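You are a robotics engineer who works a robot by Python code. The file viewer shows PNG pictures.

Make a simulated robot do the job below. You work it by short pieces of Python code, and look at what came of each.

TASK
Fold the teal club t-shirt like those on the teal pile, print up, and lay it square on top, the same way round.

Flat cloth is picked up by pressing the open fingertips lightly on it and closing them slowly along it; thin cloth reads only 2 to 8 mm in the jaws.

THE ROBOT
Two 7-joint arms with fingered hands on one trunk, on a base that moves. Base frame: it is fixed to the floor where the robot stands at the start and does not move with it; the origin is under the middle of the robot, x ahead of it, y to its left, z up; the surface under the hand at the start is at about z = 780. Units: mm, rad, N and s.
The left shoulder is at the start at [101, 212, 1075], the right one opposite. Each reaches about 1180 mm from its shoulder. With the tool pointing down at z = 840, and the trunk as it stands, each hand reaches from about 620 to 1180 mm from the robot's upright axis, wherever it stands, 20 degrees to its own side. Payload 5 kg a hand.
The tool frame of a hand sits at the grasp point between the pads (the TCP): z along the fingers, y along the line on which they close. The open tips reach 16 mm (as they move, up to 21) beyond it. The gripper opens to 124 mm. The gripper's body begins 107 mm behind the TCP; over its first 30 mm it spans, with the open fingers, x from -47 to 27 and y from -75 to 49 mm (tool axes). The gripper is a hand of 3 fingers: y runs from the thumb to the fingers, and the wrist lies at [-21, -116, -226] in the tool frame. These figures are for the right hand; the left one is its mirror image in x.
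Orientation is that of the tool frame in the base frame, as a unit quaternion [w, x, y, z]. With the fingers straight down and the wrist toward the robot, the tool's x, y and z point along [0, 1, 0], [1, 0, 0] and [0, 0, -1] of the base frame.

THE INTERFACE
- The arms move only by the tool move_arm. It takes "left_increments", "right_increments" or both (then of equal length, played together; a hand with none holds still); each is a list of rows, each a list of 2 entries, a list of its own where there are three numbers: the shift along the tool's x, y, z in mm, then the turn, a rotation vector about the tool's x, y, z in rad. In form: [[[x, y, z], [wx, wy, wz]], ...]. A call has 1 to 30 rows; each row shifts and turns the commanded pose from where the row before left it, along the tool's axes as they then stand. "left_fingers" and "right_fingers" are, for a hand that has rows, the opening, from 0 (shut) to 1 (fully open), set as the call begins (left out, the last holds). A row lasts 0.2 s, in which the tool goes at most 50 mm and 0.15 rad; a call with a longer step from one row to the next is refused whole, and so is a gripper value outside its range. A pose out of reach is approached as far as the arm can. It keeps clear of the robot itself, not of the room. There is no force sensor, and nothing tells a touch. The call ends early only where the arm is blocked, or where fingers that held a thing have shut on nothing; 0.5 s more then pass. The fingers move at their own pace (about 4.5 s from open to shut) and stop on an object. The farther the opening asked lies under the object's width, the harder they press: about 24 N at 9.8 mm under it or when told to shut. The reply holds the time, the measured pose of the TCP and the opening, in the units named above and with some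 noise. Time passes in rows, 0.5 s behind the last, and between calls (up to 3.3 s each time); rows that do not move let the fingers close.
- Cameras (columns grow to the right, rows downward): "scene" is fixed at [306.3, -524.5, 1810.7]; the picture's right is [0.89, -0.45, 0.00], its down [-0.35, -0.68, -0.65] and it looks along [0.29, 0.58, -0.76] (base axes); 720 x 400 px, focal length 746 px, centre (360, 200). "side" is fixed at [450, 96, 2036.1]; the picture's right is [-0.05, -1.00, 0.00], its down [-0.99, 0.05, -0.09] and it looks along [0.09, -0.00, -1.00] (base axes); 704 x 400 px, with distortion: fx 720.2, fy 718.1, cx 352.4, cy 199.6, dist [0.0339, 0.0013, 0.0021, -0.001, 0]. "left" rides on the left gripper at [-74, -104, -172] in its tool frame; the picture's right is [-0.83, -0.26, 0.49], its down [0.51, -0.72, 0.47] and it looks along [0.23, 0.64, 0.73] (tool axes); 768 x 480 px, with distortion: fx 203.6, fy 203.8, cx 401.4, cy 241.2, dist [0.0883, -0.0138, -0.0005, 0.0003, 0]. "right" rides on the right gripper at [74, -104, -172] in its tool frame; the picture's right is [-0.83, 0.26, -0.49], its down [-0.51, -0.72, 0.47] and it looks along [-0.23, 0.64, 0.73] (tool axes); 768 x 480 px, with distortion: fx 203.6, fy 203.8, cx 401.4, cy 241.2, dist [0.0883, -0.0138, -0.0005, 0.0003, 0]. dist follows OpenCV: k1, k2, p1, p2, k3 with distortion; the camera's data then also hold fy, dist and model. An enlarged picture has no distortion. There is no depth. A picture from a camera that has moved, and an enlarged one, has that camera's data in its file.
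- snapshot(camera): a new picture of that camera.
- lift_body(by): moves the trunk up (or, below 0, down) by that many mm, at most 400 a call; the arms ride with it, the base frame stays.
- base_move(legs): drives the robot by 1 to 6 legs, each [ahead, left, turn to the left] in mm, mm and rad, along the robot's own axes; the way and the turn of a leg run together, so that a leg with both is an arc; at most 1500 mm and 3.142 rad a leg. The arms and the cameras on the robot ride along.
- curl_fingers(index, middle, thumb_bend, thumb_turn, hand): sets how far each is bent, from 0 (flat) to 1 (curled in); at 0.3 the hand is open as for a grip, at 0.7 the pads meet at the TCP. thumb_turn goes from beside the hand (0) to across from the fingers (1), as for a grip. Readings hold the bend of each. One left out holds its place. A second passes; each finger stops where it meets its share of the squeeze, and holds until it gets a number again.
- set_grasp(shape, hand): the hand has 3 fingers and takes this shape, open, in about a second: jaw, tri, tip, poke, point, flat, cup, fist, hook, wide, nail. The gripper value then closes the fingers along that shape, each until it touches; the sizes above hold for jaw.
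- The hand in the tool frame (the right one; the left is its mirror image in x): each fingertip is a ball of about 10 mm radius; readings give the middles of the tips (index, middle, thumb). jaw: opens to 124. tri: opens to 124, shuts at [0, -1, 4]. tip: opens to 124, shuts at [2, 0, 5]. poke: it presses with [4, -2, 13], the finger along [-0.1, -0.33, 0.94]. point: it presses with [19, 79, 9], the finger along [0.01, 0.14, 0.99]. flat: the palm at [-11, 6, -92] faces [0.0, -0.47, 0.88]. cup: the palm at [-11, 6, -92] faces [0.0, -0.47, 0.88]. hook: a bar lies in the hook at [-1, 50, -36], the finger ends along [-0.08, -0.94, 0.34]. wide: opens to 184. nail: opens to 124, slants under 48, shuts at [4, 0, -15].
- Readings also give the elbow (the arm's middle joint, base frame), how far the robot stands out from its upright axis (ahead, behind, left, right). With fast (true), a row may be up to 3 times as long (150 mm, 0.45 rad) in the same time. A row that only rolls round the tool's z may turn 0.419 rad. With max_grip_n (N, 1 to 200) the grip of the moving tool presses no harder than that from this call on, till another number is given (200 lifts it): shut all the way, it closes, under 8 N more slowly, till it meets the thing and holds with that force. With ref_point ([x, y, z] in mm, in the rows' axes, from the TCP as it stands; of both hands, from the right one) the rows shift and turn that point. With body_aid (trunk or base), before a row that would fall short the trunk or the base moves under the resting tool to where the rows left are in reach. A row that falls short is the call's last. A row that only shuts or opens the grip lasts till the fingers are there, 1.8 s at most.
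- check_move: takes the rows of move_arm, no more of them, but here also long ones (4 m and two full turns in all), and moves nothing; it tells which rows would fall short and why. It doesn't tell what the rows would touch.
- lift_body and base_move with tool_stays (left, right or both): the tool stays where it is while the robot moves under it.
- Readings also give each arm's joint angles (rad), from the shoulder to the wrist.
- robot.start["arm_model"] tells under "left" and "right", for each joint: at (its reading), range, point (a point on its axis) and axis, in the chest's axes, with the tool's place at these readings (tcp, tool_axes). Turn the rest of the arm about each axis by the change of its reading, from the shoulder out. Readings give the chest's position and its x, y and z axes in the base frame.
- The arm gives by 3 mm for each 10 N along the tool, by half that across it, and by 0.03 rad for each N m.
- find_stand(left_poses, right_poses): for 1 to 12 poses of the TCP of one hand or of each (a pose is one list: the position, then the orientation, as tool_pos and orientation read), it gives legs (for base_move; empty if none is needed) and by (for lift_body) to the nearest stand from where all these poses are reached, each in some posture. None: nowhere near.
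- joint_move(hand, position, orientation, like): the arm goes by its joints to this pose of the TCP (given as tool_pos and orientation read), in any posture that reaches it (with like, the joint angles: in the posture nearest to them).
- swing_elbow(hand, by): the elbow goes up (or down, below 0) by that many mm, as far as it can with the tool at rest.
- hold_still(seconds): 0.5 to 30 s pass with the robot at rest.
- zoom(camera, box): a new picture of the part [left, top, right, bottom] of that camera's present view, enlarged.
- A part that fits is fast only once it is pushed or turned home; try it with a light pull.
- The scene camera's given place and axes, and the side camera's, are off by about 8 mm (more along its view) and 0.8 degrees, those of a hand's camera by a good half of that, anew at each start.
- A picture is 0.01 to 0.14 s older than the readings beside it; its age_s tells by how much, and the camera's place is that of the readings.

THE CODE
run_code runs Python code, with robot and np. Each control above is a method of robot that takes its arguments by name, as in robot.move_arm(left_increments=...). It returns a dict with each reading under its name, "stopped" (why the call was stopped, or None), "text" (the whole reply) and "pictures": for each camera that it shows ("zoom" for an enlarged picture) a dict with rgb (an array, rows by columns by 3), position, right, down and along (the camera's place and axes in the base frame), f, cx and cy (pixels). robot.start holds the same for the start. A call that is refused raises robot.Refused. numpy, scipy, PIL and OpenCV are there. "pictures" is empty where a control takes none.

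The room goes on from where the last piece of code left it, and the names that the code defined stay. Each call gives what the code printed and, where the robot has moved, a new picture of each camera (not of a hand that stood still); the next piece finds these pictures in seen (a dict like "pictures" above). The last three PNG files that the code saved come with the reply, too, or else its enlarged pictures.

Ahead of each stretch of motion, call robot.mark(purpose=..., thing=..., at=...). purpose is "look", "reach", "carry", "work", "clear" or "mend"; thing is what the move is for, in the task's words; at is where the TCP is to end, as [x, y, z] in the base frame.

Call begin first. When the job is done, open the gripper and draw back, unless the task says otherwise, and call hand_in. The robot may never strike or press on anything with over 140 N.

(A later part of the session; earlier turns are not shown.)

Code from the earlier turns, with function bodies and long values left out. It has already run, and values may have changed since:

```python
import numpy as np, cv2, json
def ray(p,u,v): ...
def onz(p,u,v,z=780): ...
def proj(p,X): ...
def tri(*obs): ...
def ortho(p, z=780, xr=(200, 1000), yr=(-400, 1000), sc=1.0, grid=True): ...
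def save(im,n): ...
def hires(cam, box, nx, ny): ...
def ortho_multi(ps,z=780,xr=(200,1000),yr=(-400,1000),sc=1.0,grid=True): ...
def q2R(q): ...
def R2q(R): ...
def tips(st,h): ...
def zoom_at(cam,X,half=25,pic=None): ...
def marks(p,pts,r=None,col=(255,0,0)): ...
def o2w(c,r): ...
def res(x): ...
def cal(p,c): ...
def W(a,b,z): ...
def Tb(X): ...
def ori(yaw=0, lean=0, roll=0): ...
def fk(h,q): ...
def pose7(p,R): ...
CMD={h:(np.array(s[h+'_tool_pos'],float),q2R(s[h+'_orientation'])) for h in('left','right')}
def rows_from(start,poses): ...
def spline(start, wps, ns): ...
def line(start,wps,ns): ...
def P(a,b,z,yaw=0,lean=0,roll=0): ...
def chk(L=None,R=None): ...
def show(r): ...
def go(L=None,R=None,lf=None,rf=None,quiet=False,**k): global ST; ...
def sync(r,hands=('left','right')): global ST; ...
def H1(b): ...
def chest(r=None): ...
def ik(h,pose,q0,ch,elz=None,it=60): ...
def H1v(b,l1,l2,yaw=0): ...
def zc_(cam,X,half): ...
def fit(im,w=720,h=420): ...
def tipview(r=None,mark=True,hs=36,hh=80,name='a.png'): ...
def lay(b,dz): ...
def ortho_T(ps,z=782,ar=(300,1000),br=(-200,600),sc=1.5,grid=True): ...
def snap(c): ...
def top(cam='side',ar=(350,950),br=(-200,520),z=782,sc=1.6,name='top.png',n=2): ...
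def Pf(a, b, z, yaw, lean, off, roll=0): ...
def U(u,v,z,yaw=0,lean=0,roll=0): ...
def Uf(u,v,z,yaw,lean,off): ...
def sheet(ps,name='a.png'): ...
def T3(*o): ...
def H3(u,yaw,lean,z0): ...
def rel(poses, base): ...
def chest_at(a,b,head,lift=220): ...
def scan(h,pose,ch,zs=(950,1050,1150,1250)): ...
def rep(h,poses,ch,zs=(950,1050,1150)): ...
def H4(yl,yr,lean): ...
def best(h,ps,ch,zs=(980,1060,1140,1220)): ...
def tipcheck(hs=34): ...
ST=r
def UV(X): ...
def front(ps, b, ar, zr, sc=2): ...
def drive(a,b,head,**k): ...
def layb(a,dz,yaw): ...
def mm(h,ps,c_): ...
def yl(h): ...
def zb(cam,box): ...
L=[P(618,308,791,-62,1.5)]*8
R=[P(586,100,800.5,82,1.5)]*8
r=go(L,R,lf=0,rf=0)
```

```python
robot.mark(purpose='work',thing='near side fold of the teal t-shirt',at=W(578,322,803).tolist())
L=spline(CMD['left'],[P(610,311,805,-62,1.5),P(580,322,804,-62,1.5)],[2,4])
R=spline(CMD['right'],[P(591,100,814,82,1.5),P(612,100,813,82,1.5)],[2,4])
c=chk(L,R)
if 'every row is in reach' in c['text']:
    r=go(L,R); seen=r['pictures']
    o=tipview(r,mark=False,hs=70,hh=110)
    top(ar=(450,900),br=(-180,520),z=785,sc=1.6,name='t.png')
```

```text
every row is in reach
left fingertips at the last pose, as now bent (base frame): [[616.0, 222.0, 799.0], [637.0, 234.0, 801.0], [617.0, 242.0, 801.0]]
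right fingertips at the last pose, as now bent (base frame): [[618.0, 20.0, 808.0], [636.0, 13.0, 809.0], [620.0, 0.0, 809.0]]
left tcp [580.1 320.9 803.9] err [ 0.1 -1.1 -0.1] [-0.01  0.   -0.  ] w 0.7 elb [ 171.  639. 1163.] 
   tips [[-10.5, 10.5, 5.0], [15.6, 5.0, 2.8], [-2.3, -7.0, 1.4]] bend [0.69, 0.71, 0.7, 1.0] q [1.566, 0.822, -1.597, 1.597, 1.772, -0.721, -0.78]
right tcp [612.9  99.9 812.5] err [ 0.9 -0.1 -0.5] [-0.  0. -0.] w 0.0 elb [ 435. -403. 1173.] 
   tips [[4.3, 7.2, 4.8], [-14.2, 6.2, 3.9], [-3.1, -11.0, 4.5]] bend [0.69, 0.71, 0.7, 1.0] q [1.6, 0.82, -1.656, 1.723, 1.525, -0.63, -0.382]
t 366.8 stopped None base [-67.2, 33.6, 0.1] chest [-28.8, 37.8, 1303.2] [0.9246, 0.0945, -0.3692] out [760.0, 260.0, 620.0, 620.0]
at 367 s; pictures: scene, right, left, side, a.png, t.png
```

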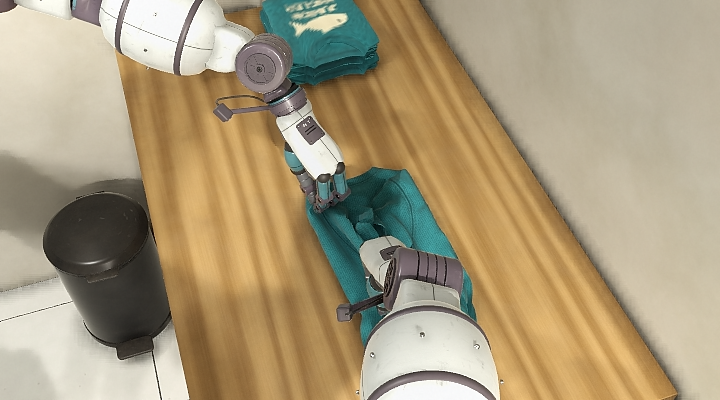

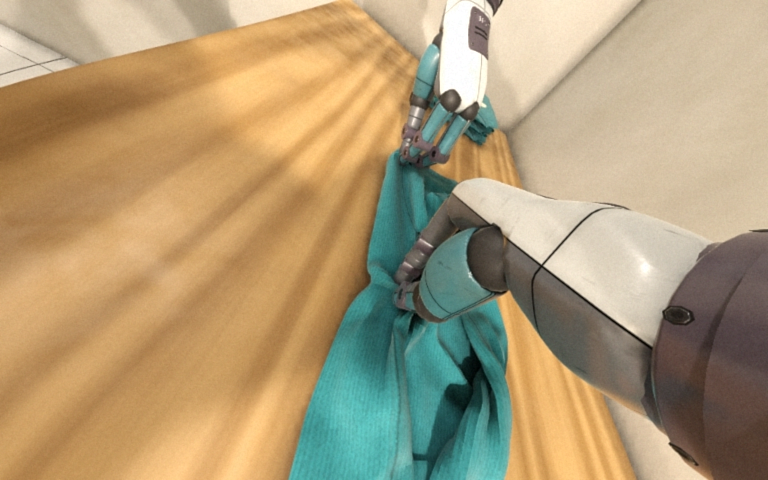

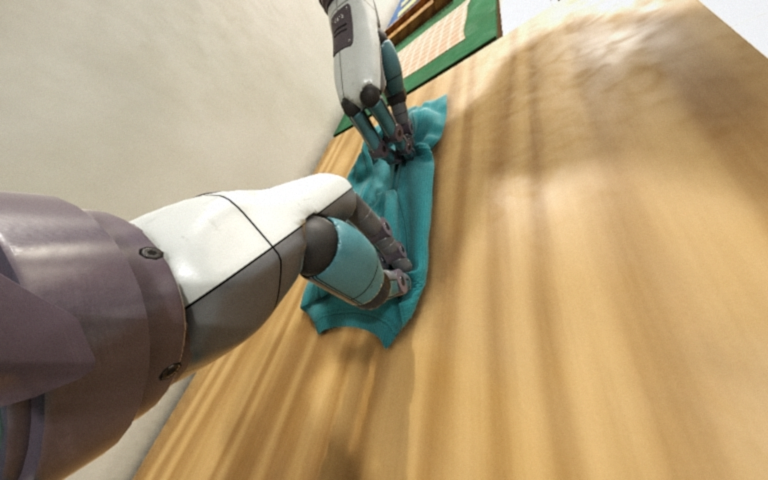

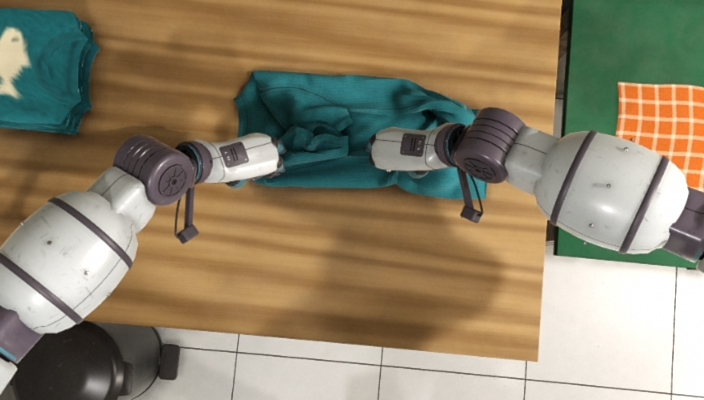

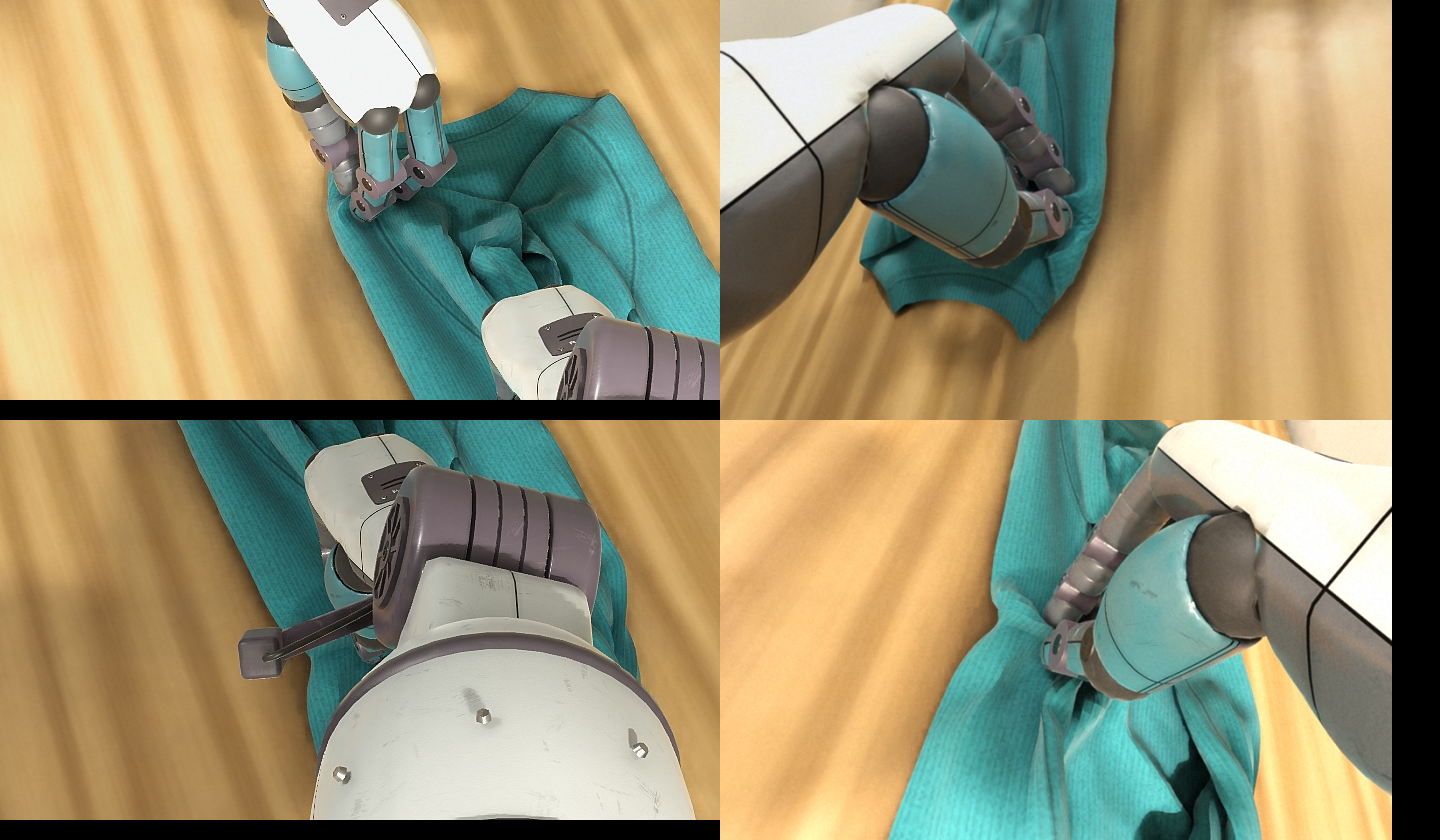

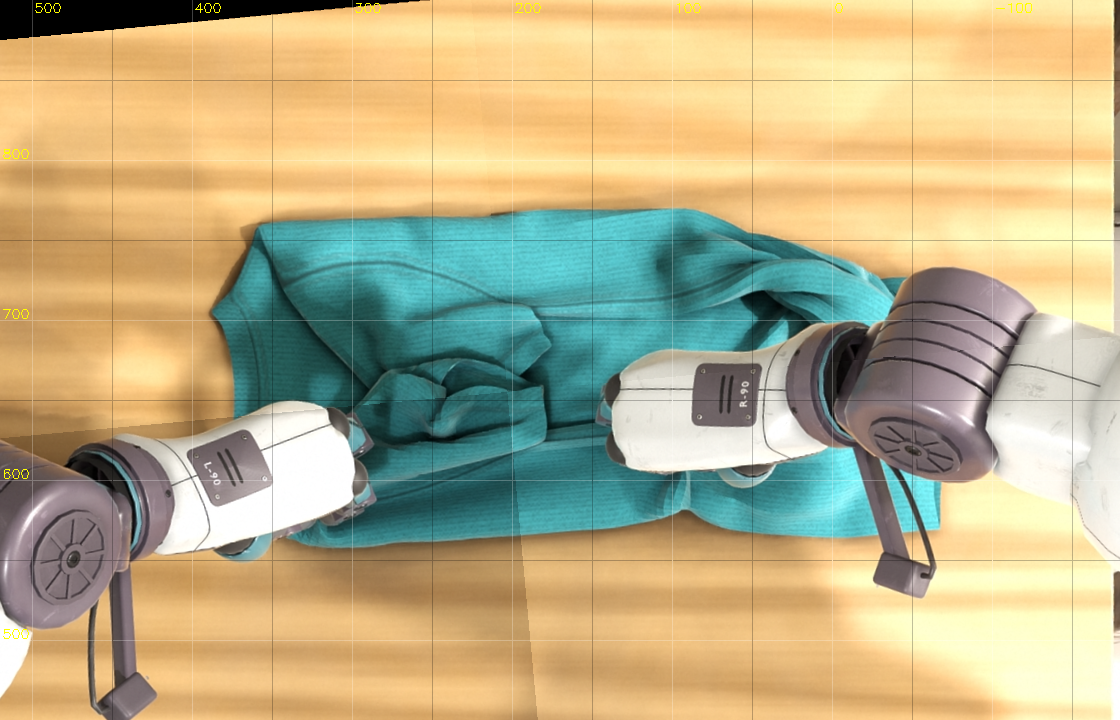

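```python
import linecache
ch=chest()
for yaw in (-60,-75,-88):
    print('yaw',yaw)
    rep('left',[P(575,355,793,yaw,1.5),P(575,150,880,yaw,-15),P(575,-55,825,yaw,-20),P(575,-55,825,yaw,-35),P(575,-110,870,yaw,-35)],ch,(1100,1200,1300))
print('right')
rep('right',[P(748,352,800,92,1.5),P(748,150,885,92,18),P(748,-55,830,92,25),P(748,-55,830,92,35),P(748,-110,875,92,35)],ch,(1000,1100,1200))
print(robot.start['arm_model']['left'])
```

```text
yaw -60
  l [575. 355. 793.] el[ 130.  634. 1100.] m0.94j4 j6 -0.9 | el[ 171.  648. 1200.] m0.77j3 j6 -0.6 | el[ 228.  621. 1300.] m0.24j3 j6 -0.4
  l [575. 150. 880.] el[ 264.  530. 1100.] m0.72j6 j6 -1.3 | el[ 292.  547. 1200.] m0.80j4 j6 -1.0 | el[ 317.  530. 1300.] m0.58j3 j6 -0.8
  l [575. -55. 825.] el[ 354.  365. 1100.] m0.51j2 j6 -1.3 | el[ 387.  364. 1200.] m0.49j2 j6 -1.0 | el[ 406.  325. 1300.] m0.39j2 j6 -0.7
  l [575. -55. 825.] el[ 368.  295. 1100.] m0.36j2 j6 -1.5 | el[ 400.  295. 1200.] m0.34j2 j6 -1.3 | el[ 412.  253. 1300.] m0.24j2 j6 -1.0
  l [ 575. -110.  870.] el[ 371.  243. 1100.] m0.25j2 j6 -1.6 | el[ 403.  254. 1200.] m0.26j2 j6 -1.4 | el[ 412.  224. 1300.] m0.18j2 j6 -1.1
yaw -75
  l [575. 355. 793.] el[ 154.  621. 1100.] m0.97j6 j6 -1.0 | el[ 193.  635. 1200.] m0.74j5 j6 -0.8 | el[ 249.  604. 1300.] m0.16j5 j6 -0.6
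  l [575. 150. 880.] el[ 271.  522. 1100.] m0.69j6 j6 -1.3 | el[ 298.  540. 1200.] m0.84j4 j6 -1.1 | el[ 323.  523. 1300.] m0.58j3 j6 -0.8
  l [575. -55. 825.] el[ 356.  358. 1100.] m0.49j2 j6 -1.3 | el[ 389.  357. 1200.] m0.48j2 j6 -1.0 | el[ 407.  318. 1300.] m0.38j2 j6 -0.7
  l [575. -55. 825.] el[ 368.  291. 1100.] m0.35j2 j6 -1.5 | el[ 401.  291. 1200.] m0.33j2 j6 -1.3 | el[ 413.  248. 1300.] m0.23j2 j6 -1.0
  l [ 575. -110.  870.] el[ 371.  238. 1100.] m0.24j2 j6 -1.6 | el[ 403.  249. 1200.] m0.25j2 j6 -1.4 | el[ 412.  219. 1300.] m0.17j2 j6 -1.1
yaw -88
  l [575. 355. 793.] el[ 177.  607. 1100.] m0.82j6 j6 -1.2 | el[ 215.  619. 1200.] m0.65j5 j6 -0.9 | el[ 270.  585. 1300.] m0.10j5 j6 -0.8
  l [575. 150. 880.] el[ 278.  513. 1100.] m0.64j6 j6 -1.4 | el[ 304.  531. 1200.] m0.88j2 j6 -1.1 | el[ 329.  514. 1300.] m0.58j3 j6 -0.9
  l [575. -55. 825.] el[ 357.  351. 1100.] m0.48j2 j6 -1.3 | el[ 391.  350. 1200.] m0.46j2 j6 -1.0 | el[ 408.  311. 1300.] m0.36j2 j6 -0.8
  l [575. -55. 825.] el[ 368.  290. 1100.] m0.35j2 j6 -1.5 | el[ 401.  288. 1200.] m0.33j2 j6 -1.3 | el[ 413.  246. 1300.] m0.22j2 j6 -1.0
  l [ 575. -110.  870.] el[ 371.  236. 1100.] m0.24j2 j6 -1.6 | el[ 403.  246. 1200.] m0.24j2 j6 -1.4 | el[ 412.  217. 1300.] m0.17j2 j6 -1.1
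right
  r [748. 352. 800.] el[ 464.  -76. 1100.] m0.50j2 j6 -1.0 | el[ 494.  -63. 1200.] m0.40j5 j6 -0.7
  r [748. 150. 885.] el[ 402. -258. 1000.] m0.76j6 j6 -1.3 | el[ 445. -322. 1100.] m0.90j5 j6 -0.9 | el[ 478. -327. 1200.] m0.40j5 j6 -0.7
  r [748. -55. 830.] el[ 351. -376. 1000.] m0.69j6 j6 -1.3 | el[ 386. -430. 1100.] m0.51j5 j6 -1.1
  r [748. -55. 830.] el[ 349. -379. 1000.] m0.70j6 j6 -1.3 | el[ 388. -427. 1100.] m0.21j5 j6 -1.1
  r [ 748. -110.  875.] el[ 338. -393. 1000.] m0.57j6 j6 -1.4 | el[ 365. -456. 1100.] m0.34j5 j6 -1.2
{'at': [1.35211, 1.19747, -0.0733, 2.41117, 1.3186, -1.84778, 0.83252], 'range': [[-1.15192, 2.96706], [-0.40143, 2.56563], [-2.56563, 2.56563], [0.03491, 2.51327], [-2.86234, 2.86234], [-2.00713, 2.00713], [-3.00197, 3.00197]], 'point': [[20.0, 127.9, 0.0], [20.0, 211.7, 0.0], [71.1, 345.4, -11.4], [200.5, 656.2, -3.4], [205.8, 577.3, 119.0], [182.8, 363.6, 328.8], [235.5, 363.6, 313.1]], 'axis': [[0.0, -1.0, 0.0], [0.217, 0.0, 0.9762], [-0.3561, -0.9311, 0.0792], [0.8906, -0.3638, -0.273], [0.0765, 0.7114, -0.6986], [-0.2119, -0.6731, -0.7086], [-0.9581, 0.0, 0.2865]], 'slides': [False, False, False, False, False, False, False], 'tcp': [409.8, 342.3, 215.8], 'tool_axes': [[-0.0001, 1.0, -0.0001], [0.8054, 0.0001, 0.5927], [0.5927, -0.0001, -0.8054]]}
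at 367 s; pictures: none, as the robot has not moved
```

```python
robot.mark(purpose='clear',thing='near side flap of the teal t-shirt',at=W(579,324,798).tolist())
L=line(CMD['left'],[P(579,324,798,-62,1.5)],[2]); R=line(CMD['right'],[P(610,100,806,82,1.5)],[2])
r=go(L,R,quiet=True)
r=go([CMD['left']]*5,[CMD['right']]*5,lf=0.23,rf=0.23,quiet=True)
if r['stopped']: sync(r)
robot.mark(purpose='reach',thing='shoulder corners of the teal t-shirt',at=W(748,352,845).tolist())
L=spline(CMD['left'],[P(579,328,835,-64,1.5),P(578,360,855,-72,1.5),P(578,366,848,-76,1.5)],[3,6,4])
R=spline(CMD['right'],[P(614,106,850,83,1.5),P(715,280,875,90,1.5),P(746,352,850,92,1.5)],[3,6,4])
c=chk(L,R)
if 'every row is in reach' in c['text']:
    r=go(L,R); seen=r['pictures']
    o=tipview(r,mark=False,hs=70,hh=110)
    top(ar=(450,900),br=(-180,520),z=785,sc=1.6,name='t.png')
```

```text
every row is in reach
left fingertips at the last pose, as now bent (base frame): [[618.0, 255.0, 843.0], [642.0, 257.0, 843.0], [622.0, 304.0, 843.0]]
right fingertips at the last pose, as now bent (base frame): [[782.0, 267.0, 846.0], [807.0, 264.0, 846.0], [786.0, 217.0, 846.0]]
left tcp [577.9 365.4 847.7] err [-0.1 -0.6 -0.3] [ 0.   -0.   -0.01] w 31.0 elb [ 168.  645. 1176.] 
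   tips [[-9.1, 24.1, 5.0], [15.0, 24.2, 4.9], [-0.1, -26.3, 2.2]] bend [0.61, 0.6, 0.59, 1.0] q [1.592, 0.838, -1.517, 1.513, 1.958, -0.972, -1.127]
right tcp [745.7 351.2 849.7] err [-0.3 -0.8 -0.3] [ 0. -0.  0.] w 27.8 elb [ 490. -100. 1158.] 
   tips [[8.9, 24.3, 5.1], [-15.7, 24.8, 5.1], [-0.3, -25.7, 3.8]] bend [0.6, 0.61, 0.61, 1.0] q [1.651, 0.168, -1.501, 0.86, 1.836, -0.901, -0.869]
t 372.7 stopped None base [-67.2, 33.6, 0.1] chest [-29.1, 37.5, 1303.0] [0.9246, 0.0946, -0.3691] out [930.0, 260.0, 630.0, 340.0]
at 373 s; pictures: scene, right, left, side, a.png, t.png
```

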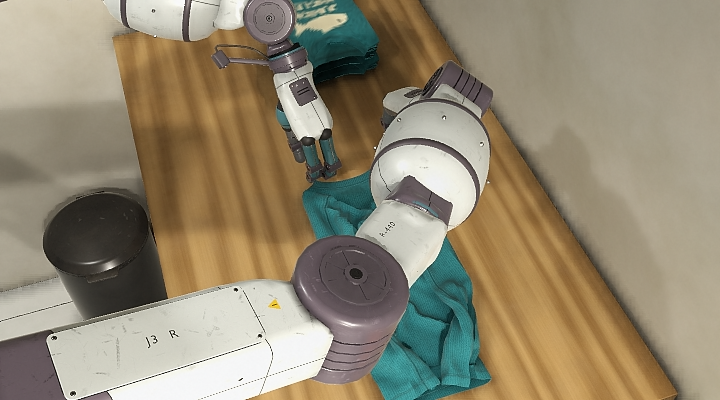

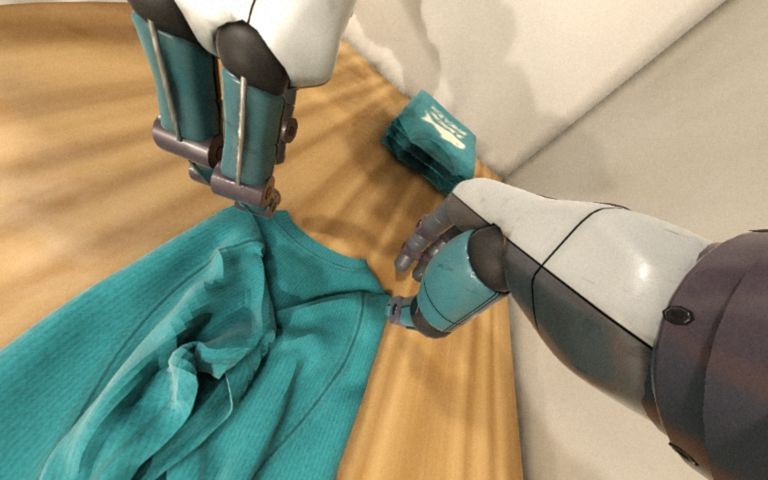

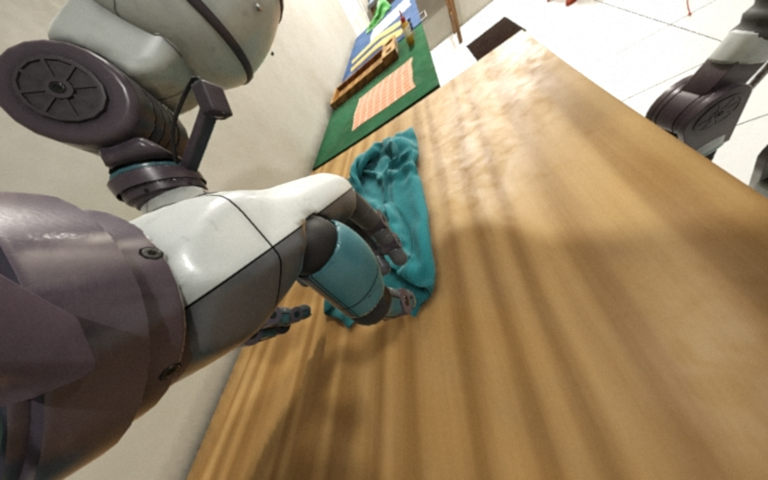

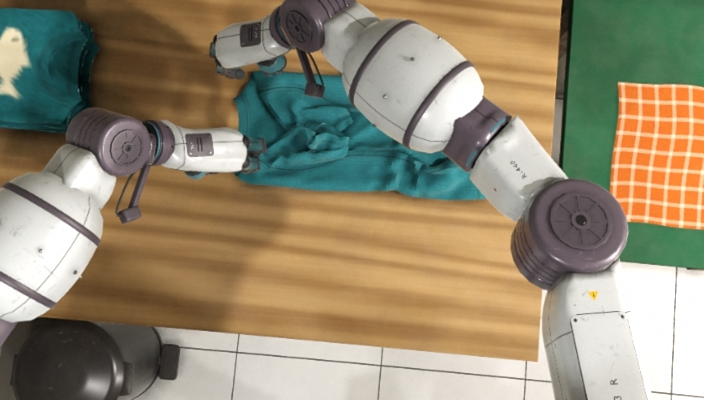

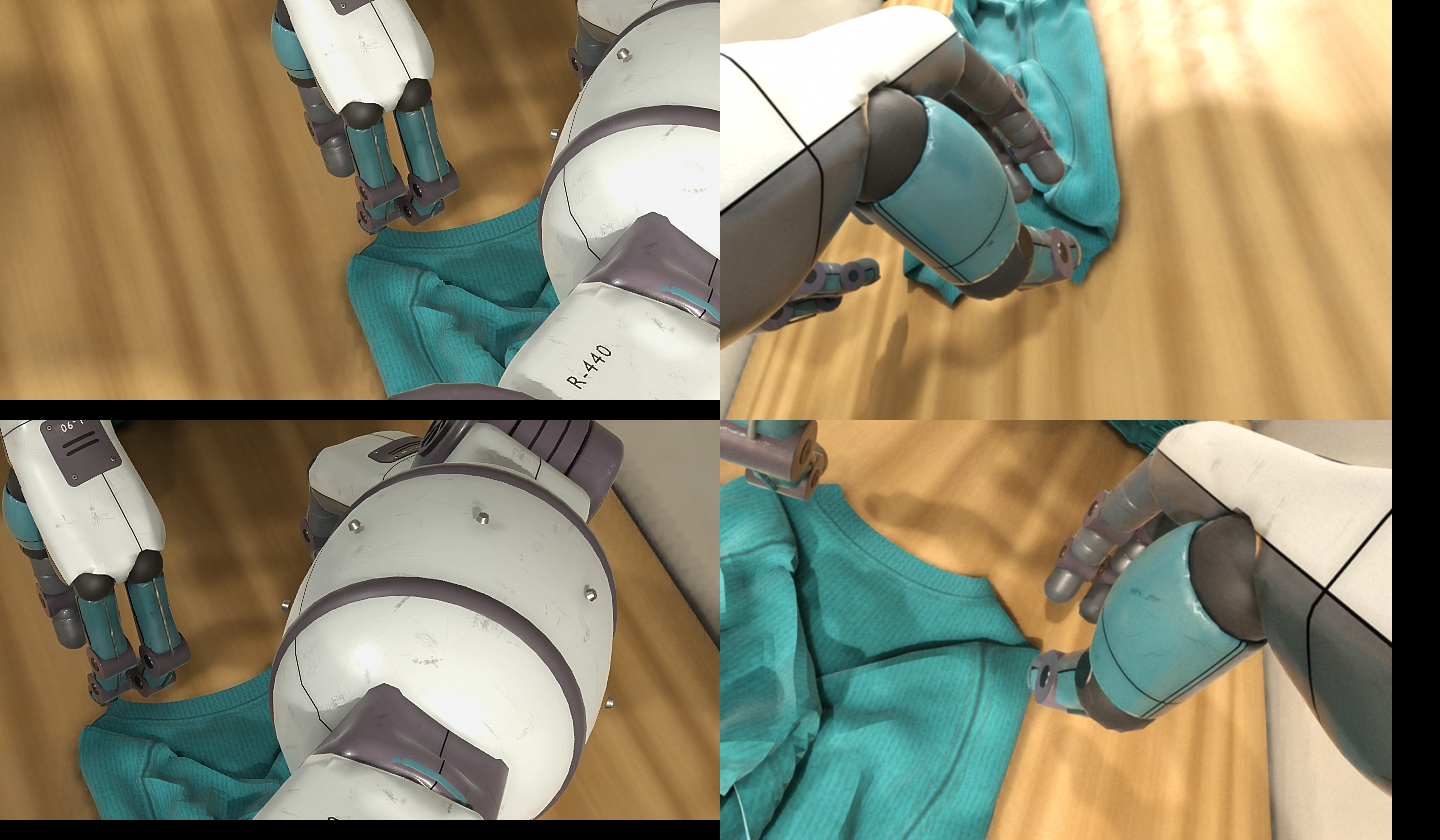

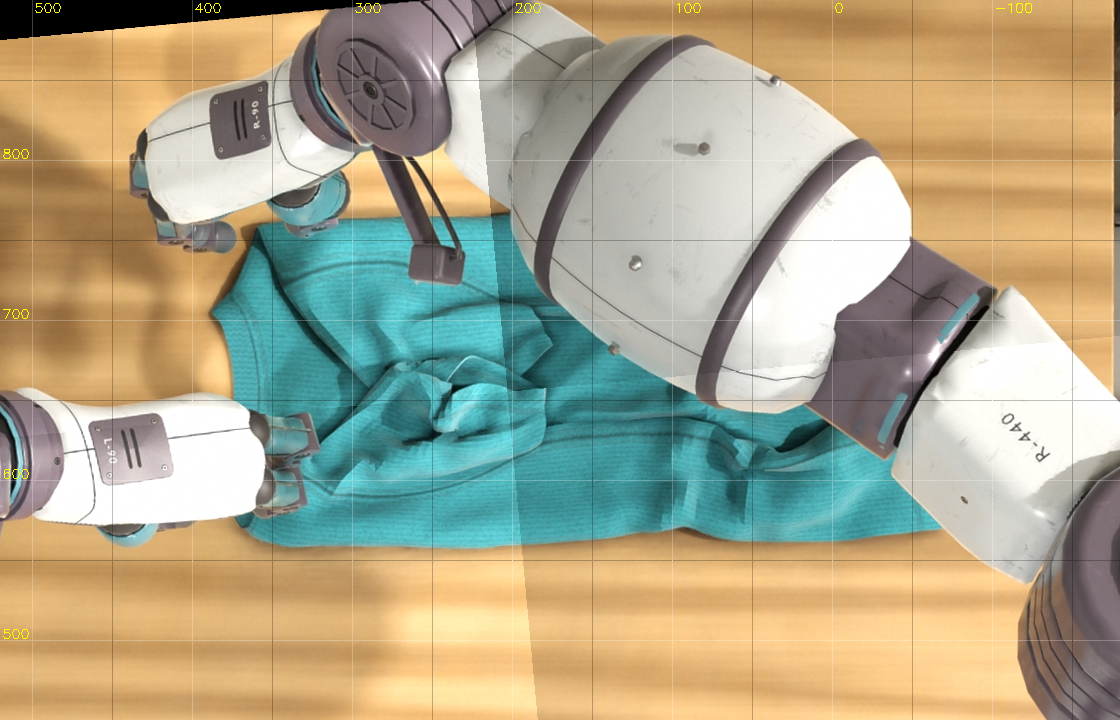

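```python
ar=(530,800); br=(270,420)
e1=zc_('scene',W(585,355,785),36); e2=zc_('left',W(575,360,785),45); e3=zc_('right',W(590,360,785),45); e4=zc_('right',W(735,360,785),70)
sheet([e1,e2,e3,e4],'a.png')
ims=[ortho_T([e],785,(530,660),(290,420),4) for e in (e1,e2,e3)]+[ortho_T([e4],785,(670,800),(290,420),4)]
save(np.vstack([np.hstack(ims[:2]),np.hstack(ims[2:])]),'b.png')
```

```text
at 373 s; pictures: a.png, b.png
```

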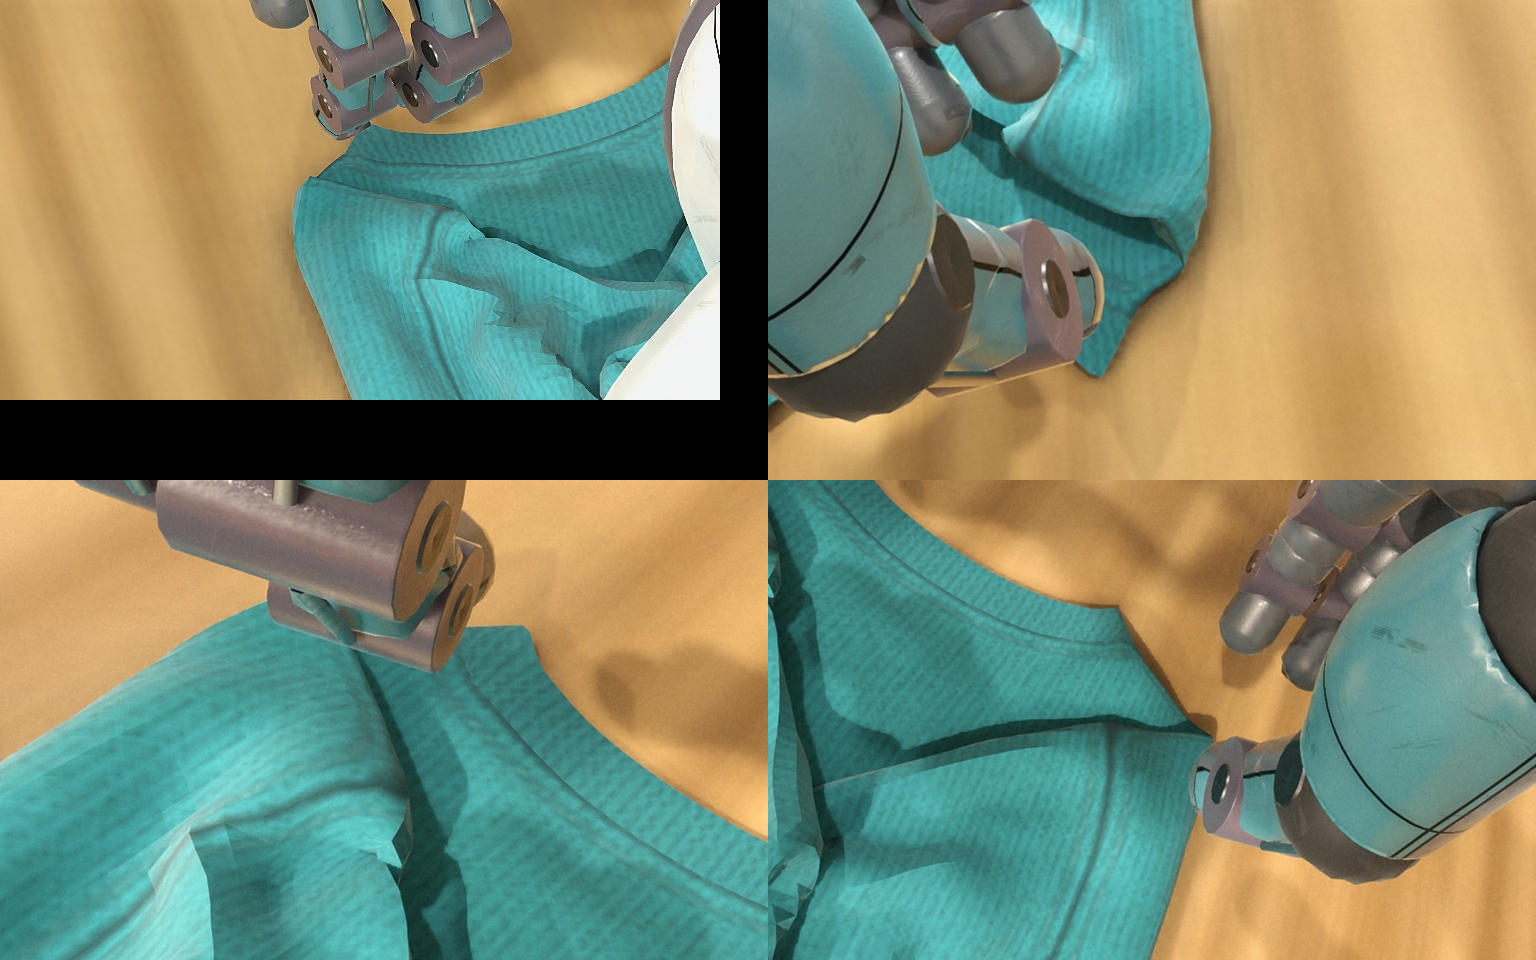

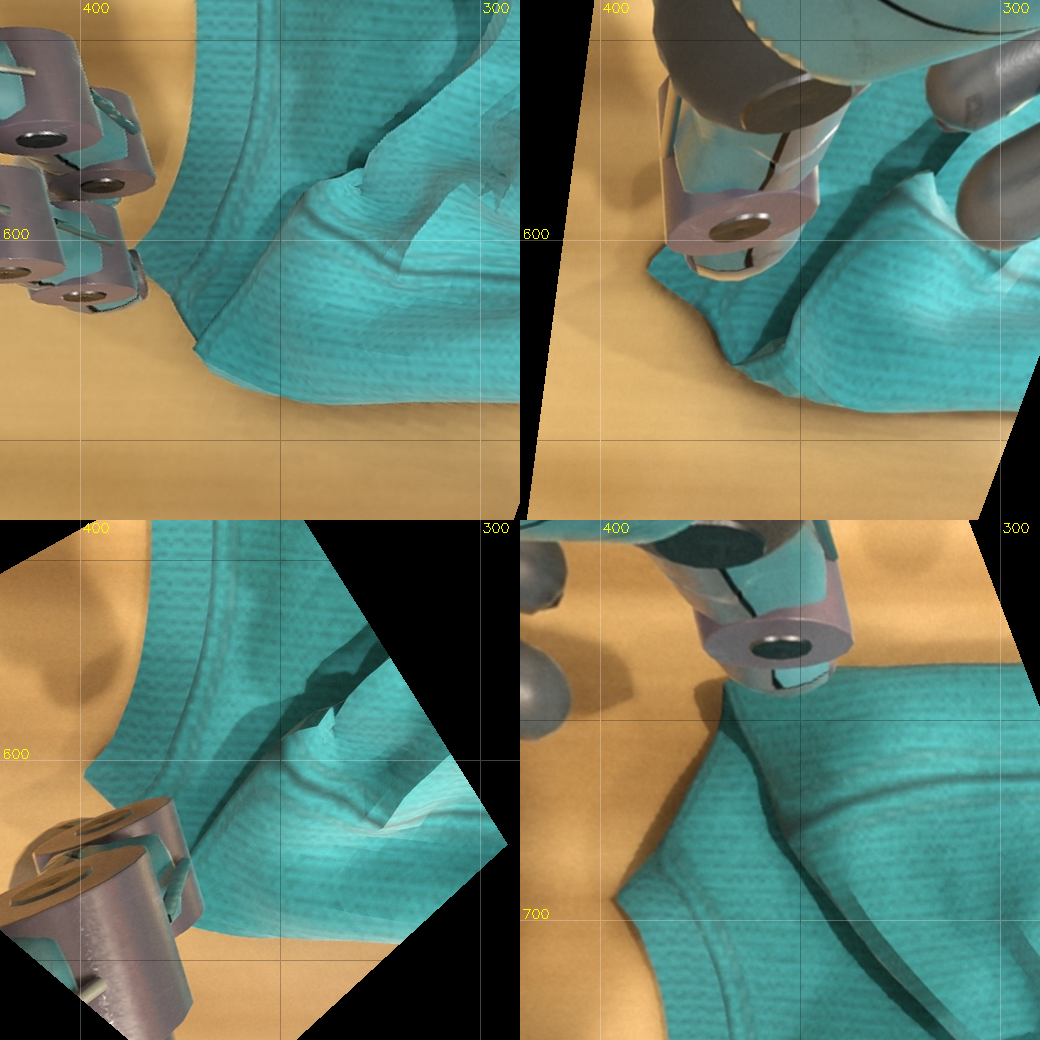

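```python
robot.mark(purpose='reach',thing='shoulder corners of the teal t-shirt',at=W(749,360,799).tolist())
L=spline(CMD['left'],[P(574,358,812,-78,1.5),P(574,358,790.5,-78,1.5)],[3,4])
R=spline(CMD['right'],[P(749,360,818,88,1.5),P(749,360,799,88,1.5)],[3,4])
r=go(L,R); seen=r['pictures']
sheet([zc_('left',W(575,360,790),55),zc_('right',W(749,360,790),55),zc_('scene',W(575,360,790),36),zc_('right',W(575,360,790),55)])
```

```text
left tcp [573.5 357.4 792.7] err [-0.5 -0.6  2.2] [-0.01 -0.    0.  ] w 31.0 elb [ 175.  630. 1149.] 
   tips [[-9.1, 24.1, 5.0], [15.0, 24.2, 4.9], [-0.1, -26.3, 2.2]] bend [0.61, 0.61, 0.59, 1.0] q [1.524, 0.796, -1.524, 1.449, 1.965, -0.946, -1.227]
right tcp [749.3 359.9 802.2] err [ 0.3 -0.1  3.2] [ 0. -0. -0.] w 28.8 elb [ 478.  -78. 1133.] 
   tips [[8.9, 24.3, 5.1], [-15.7, 24.8, 5.1], [0.3, -25.2, 3.1]] bend [0.6, 0.61, 0.6, 1.0] q [1.595, 0.119, -1.492, 0.766, 1.806, -0.843, -0.871]
t 374.6 stopped None base [-67.2, 33.6, 0.1] chest [-30.2, 37.7, 1303.4] [0.925, 0.0946, -0.3679] out [930.0, 260.0, 610.0, 320.0]
at 375 s; pictures: scene, right, left, side, a.png
```

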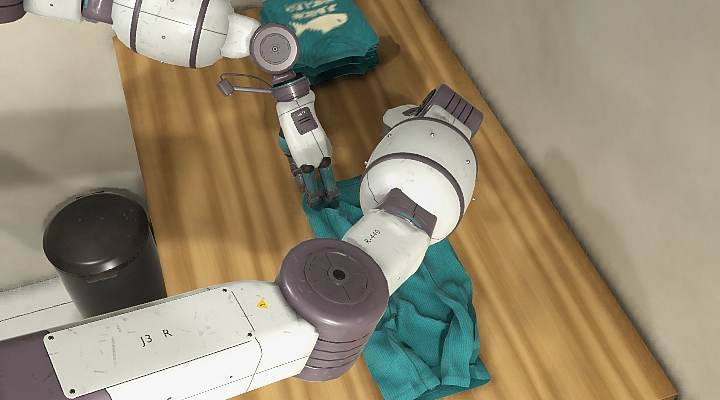

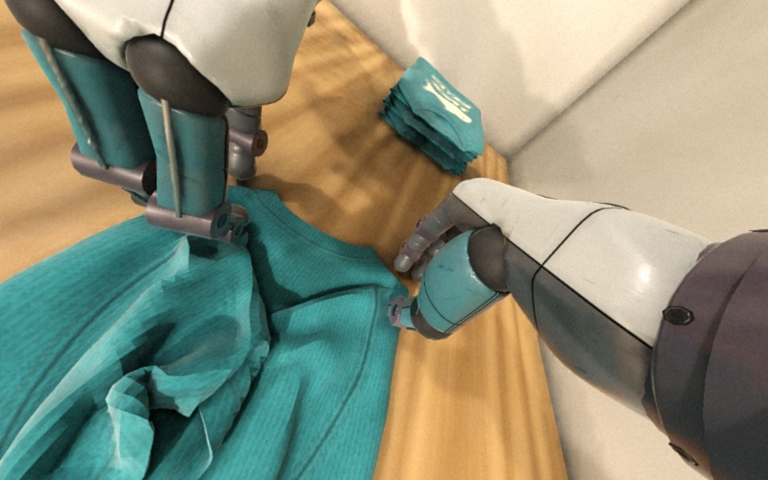

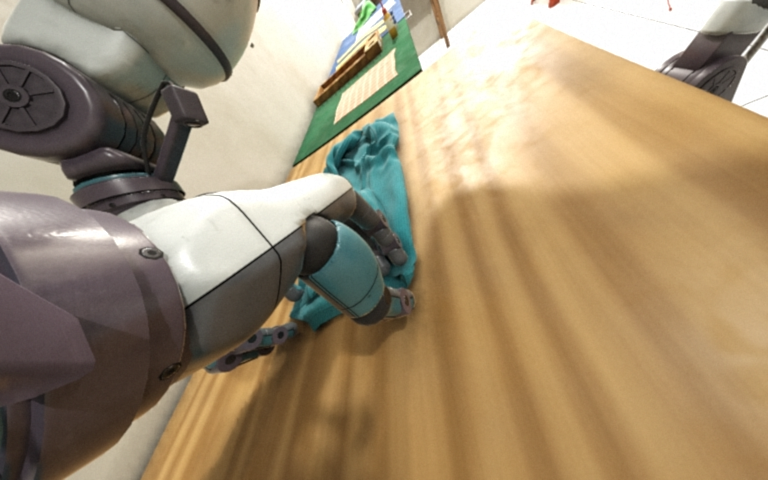

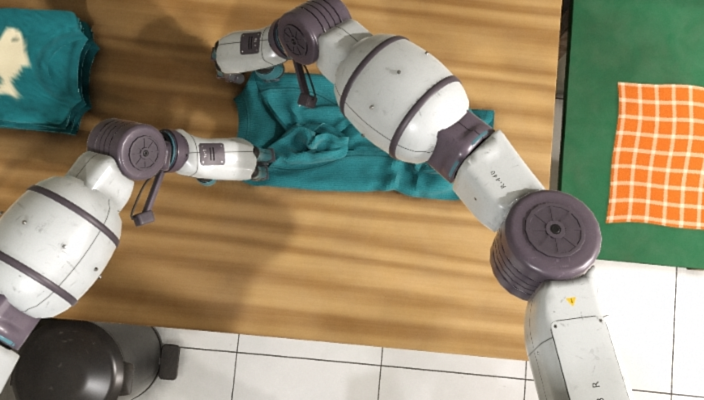

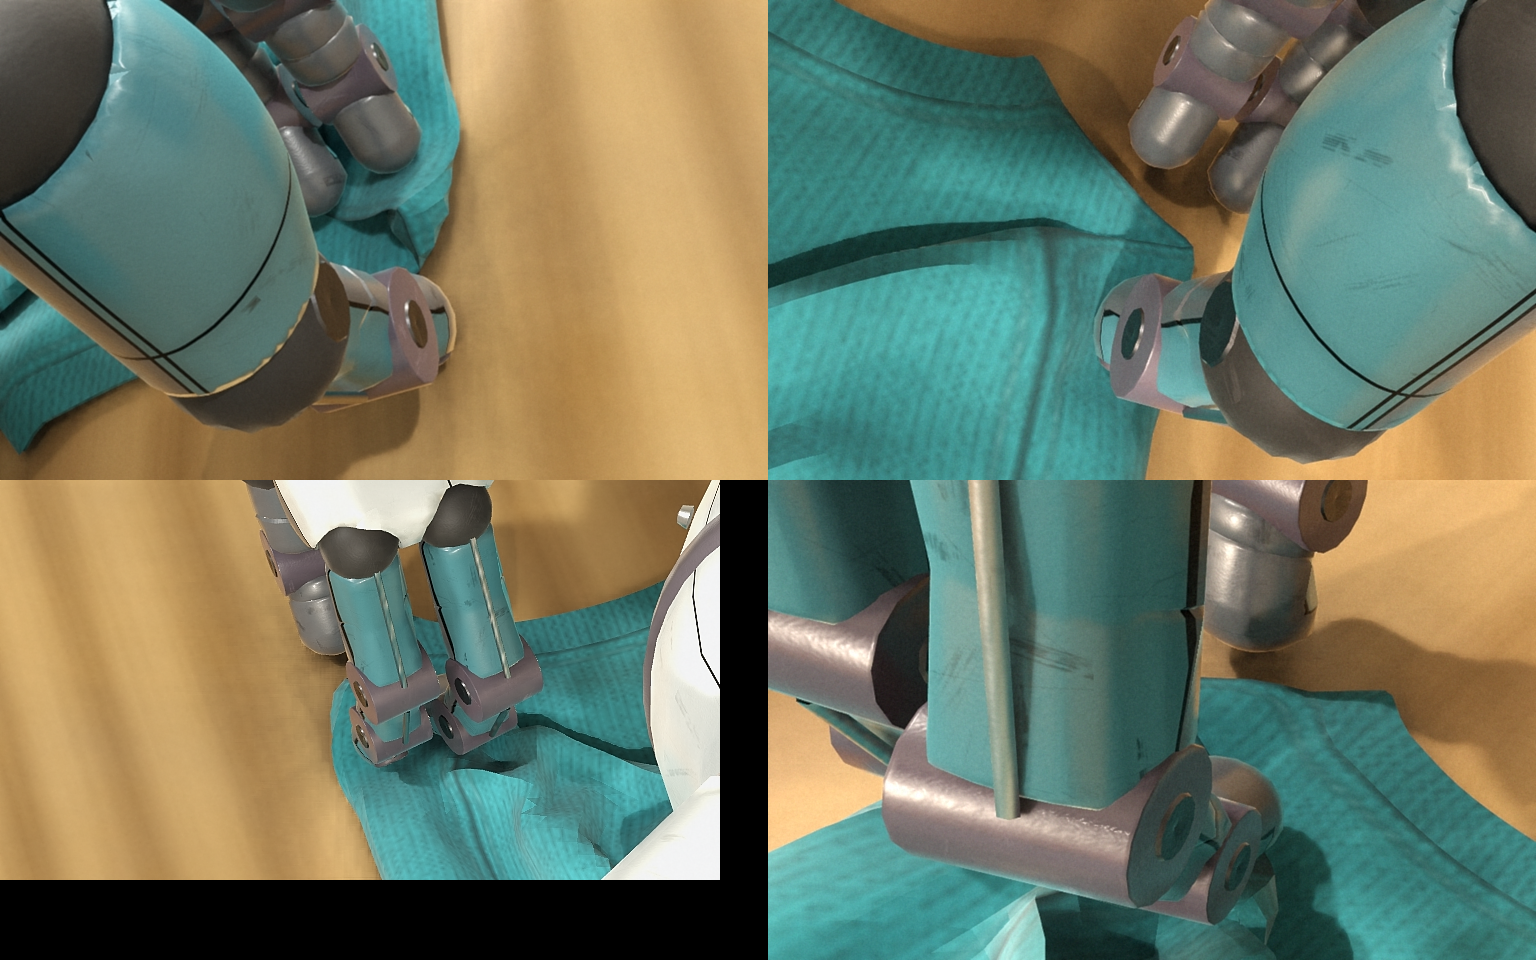

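```python
L=[P(574,358,789.5,-78,4)]*9; R=[P(749,359,798.5,88,0)]*9
r=go(L,R,lf=0,rf=0); seen=r['pictures']
sheet([zc_('left',W(575,360,790),55),zc_('right',W(749,360,790),55),zc_('scene',W(575,360,790),36),zc_('right',W(575,360,790),55)])
```

```text
left tcp [574.3 357.6 793. ] err [ 0.3 -0.4  3.5] [-0.    0.01 -0.  ] w 0.0 elb [ 169.  632. 1142.] 
   tips [[-8.5, 12.3, 4.9], [15.7, 2.5, 5.1], [0.1, -7.1, 4.2]] bend [0.68, 0.71, 0.7, 1.0] q [1.499, 0.805, -1.496, 1.442, 2.004, -0.941, -1.272]
right tcp [748.8 359.  801.4] err [-0.2 -0.   2.9] [-0.   -0.01 -0.  ] w 0.0 elb [ 479.  -75. 1135.] 
   tips [[6.8, 0.8, 4.4], [-15.1, 0.9, 2.7], [-1.9, -9.0, 2.9]] bend [0.71, 0.72, 0.7, 1.0] q [1.602, 0.113, -1.504, 0.766, 1.792, -0.85, -0.853]
t 377.0 stopped None base [-67.2, 33.7, 0.1] chest [-30.0, 37.8, 1303.2] [0.9248, 0.0947, -0.3685] out [930.0, 260.0, 620.0, 310.0]
at 377 s; pictures: scene, right, left, side, a.png
```

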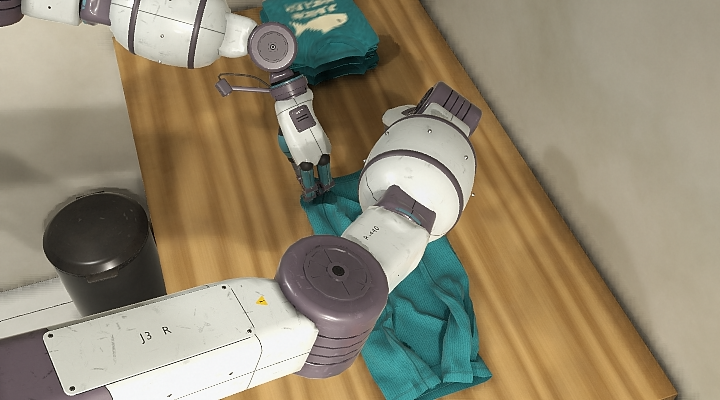

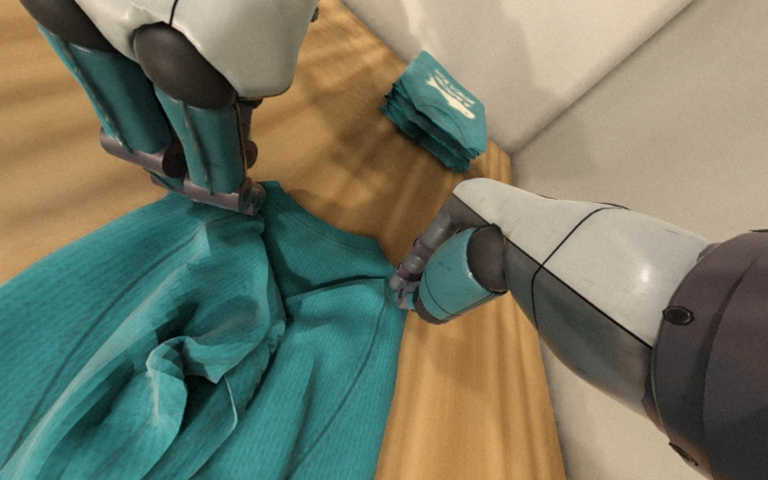

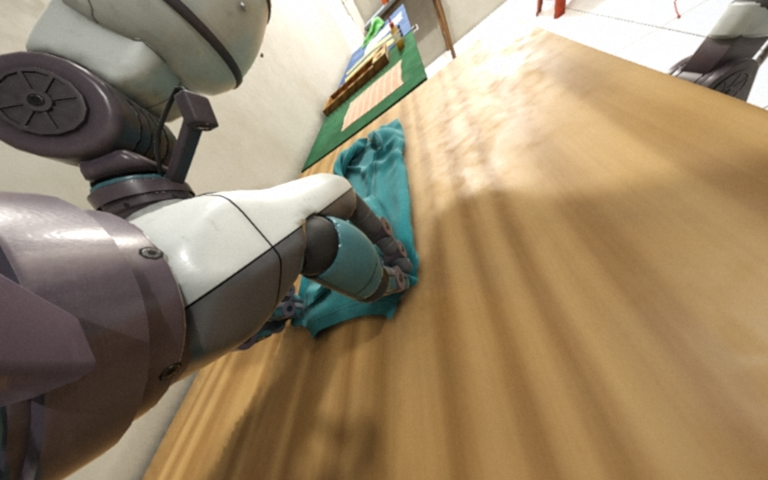

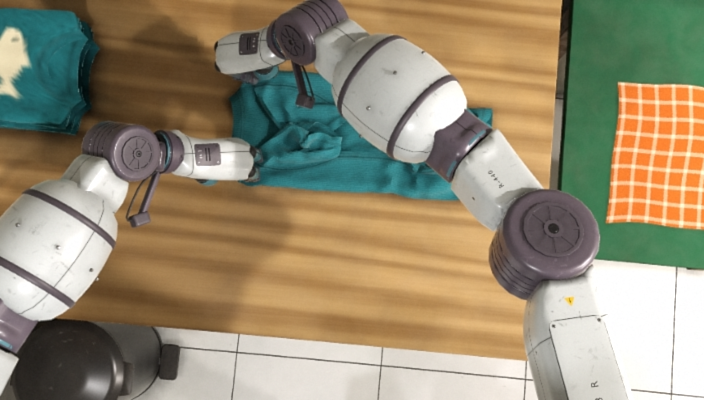

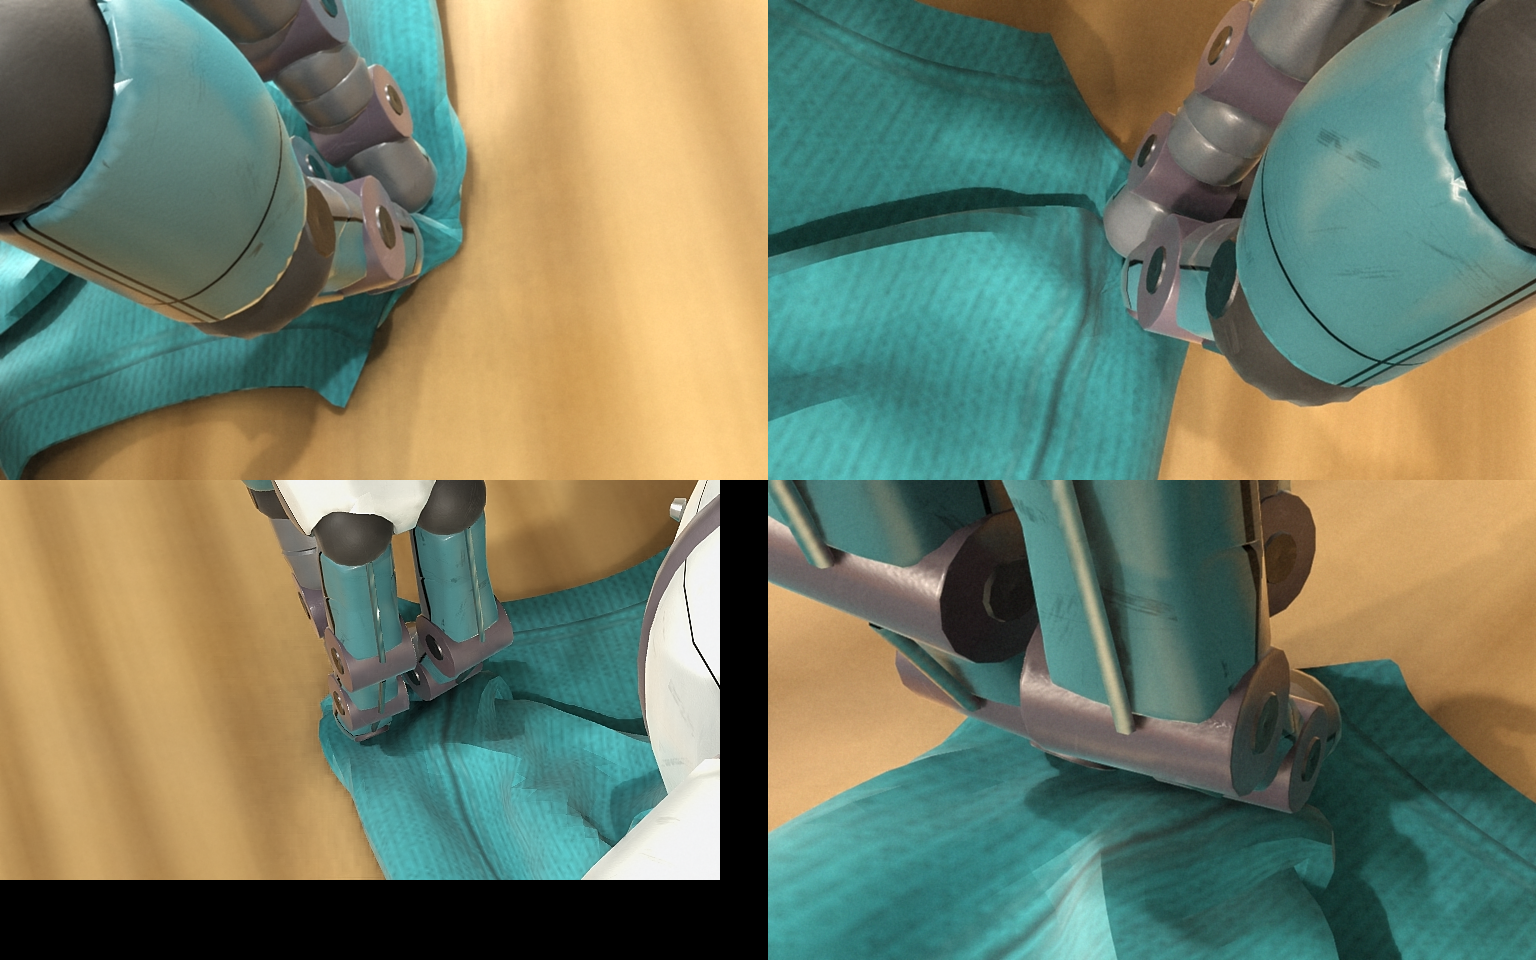

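```python
robot.mark(purpose='work',thing='collar half of the teal t-shirt',at=W(749,360,818).tolist())
L=line(CMD['left'],[P(573,360,810,-78,2)],[3]); R=line(CMD['right'],[P(750,361,818,88,1)],[3])
r=go(L,R); seen=r['pictures']
sheet([zc_('left',W(575,360,795),65),zc_('right',W(749,360,795),65),zc_('scene',W(575,360,795),36),zc_('right',W(600,360,795),75)])
```

```text
left tcp [573.3 359.5 810. ] err [ 0.3 -0.5  0. ] [-0. -0. -0.] w 0.0 elb [ 172.  636. 1160.] 
   tips [[-8.7, 11.3, 4.1], [15.2, 0.5, 4.5], [-0.7, -4.2, 2.9]] bend [0.69, 0.72, 0.7, 1.0] q [1.552, 0.813, -1.534, 1.475, 1.981, -0.951, -1.213]
right tcp [749.4 361.9 818.6] err [-0.6  0.9  0.6] [-0. -0. -0.] w 0.0 elb [ 484.  -84. 1145.] 
   tips [[10.1, 5.9, 4.0], [-15.4, 4.5, 3.9], [-1.3, -9.0, 1.6]] bend [0.71, 0.71, 0.69, 1.0] q [1.627, 0.133, -1.522, 0.805, 1.82, -0.841, -0.836]
t 379.3 stopped None base [-67.1, 33.6, 0.1] chest [-28.6, 38.1, 1303.0] [0.9244, 0.0945, -0.3695] out [930.0, 260.0, 620.0, 320.0]
at 379 s; pictures: scene, right, left, side, a.png
```

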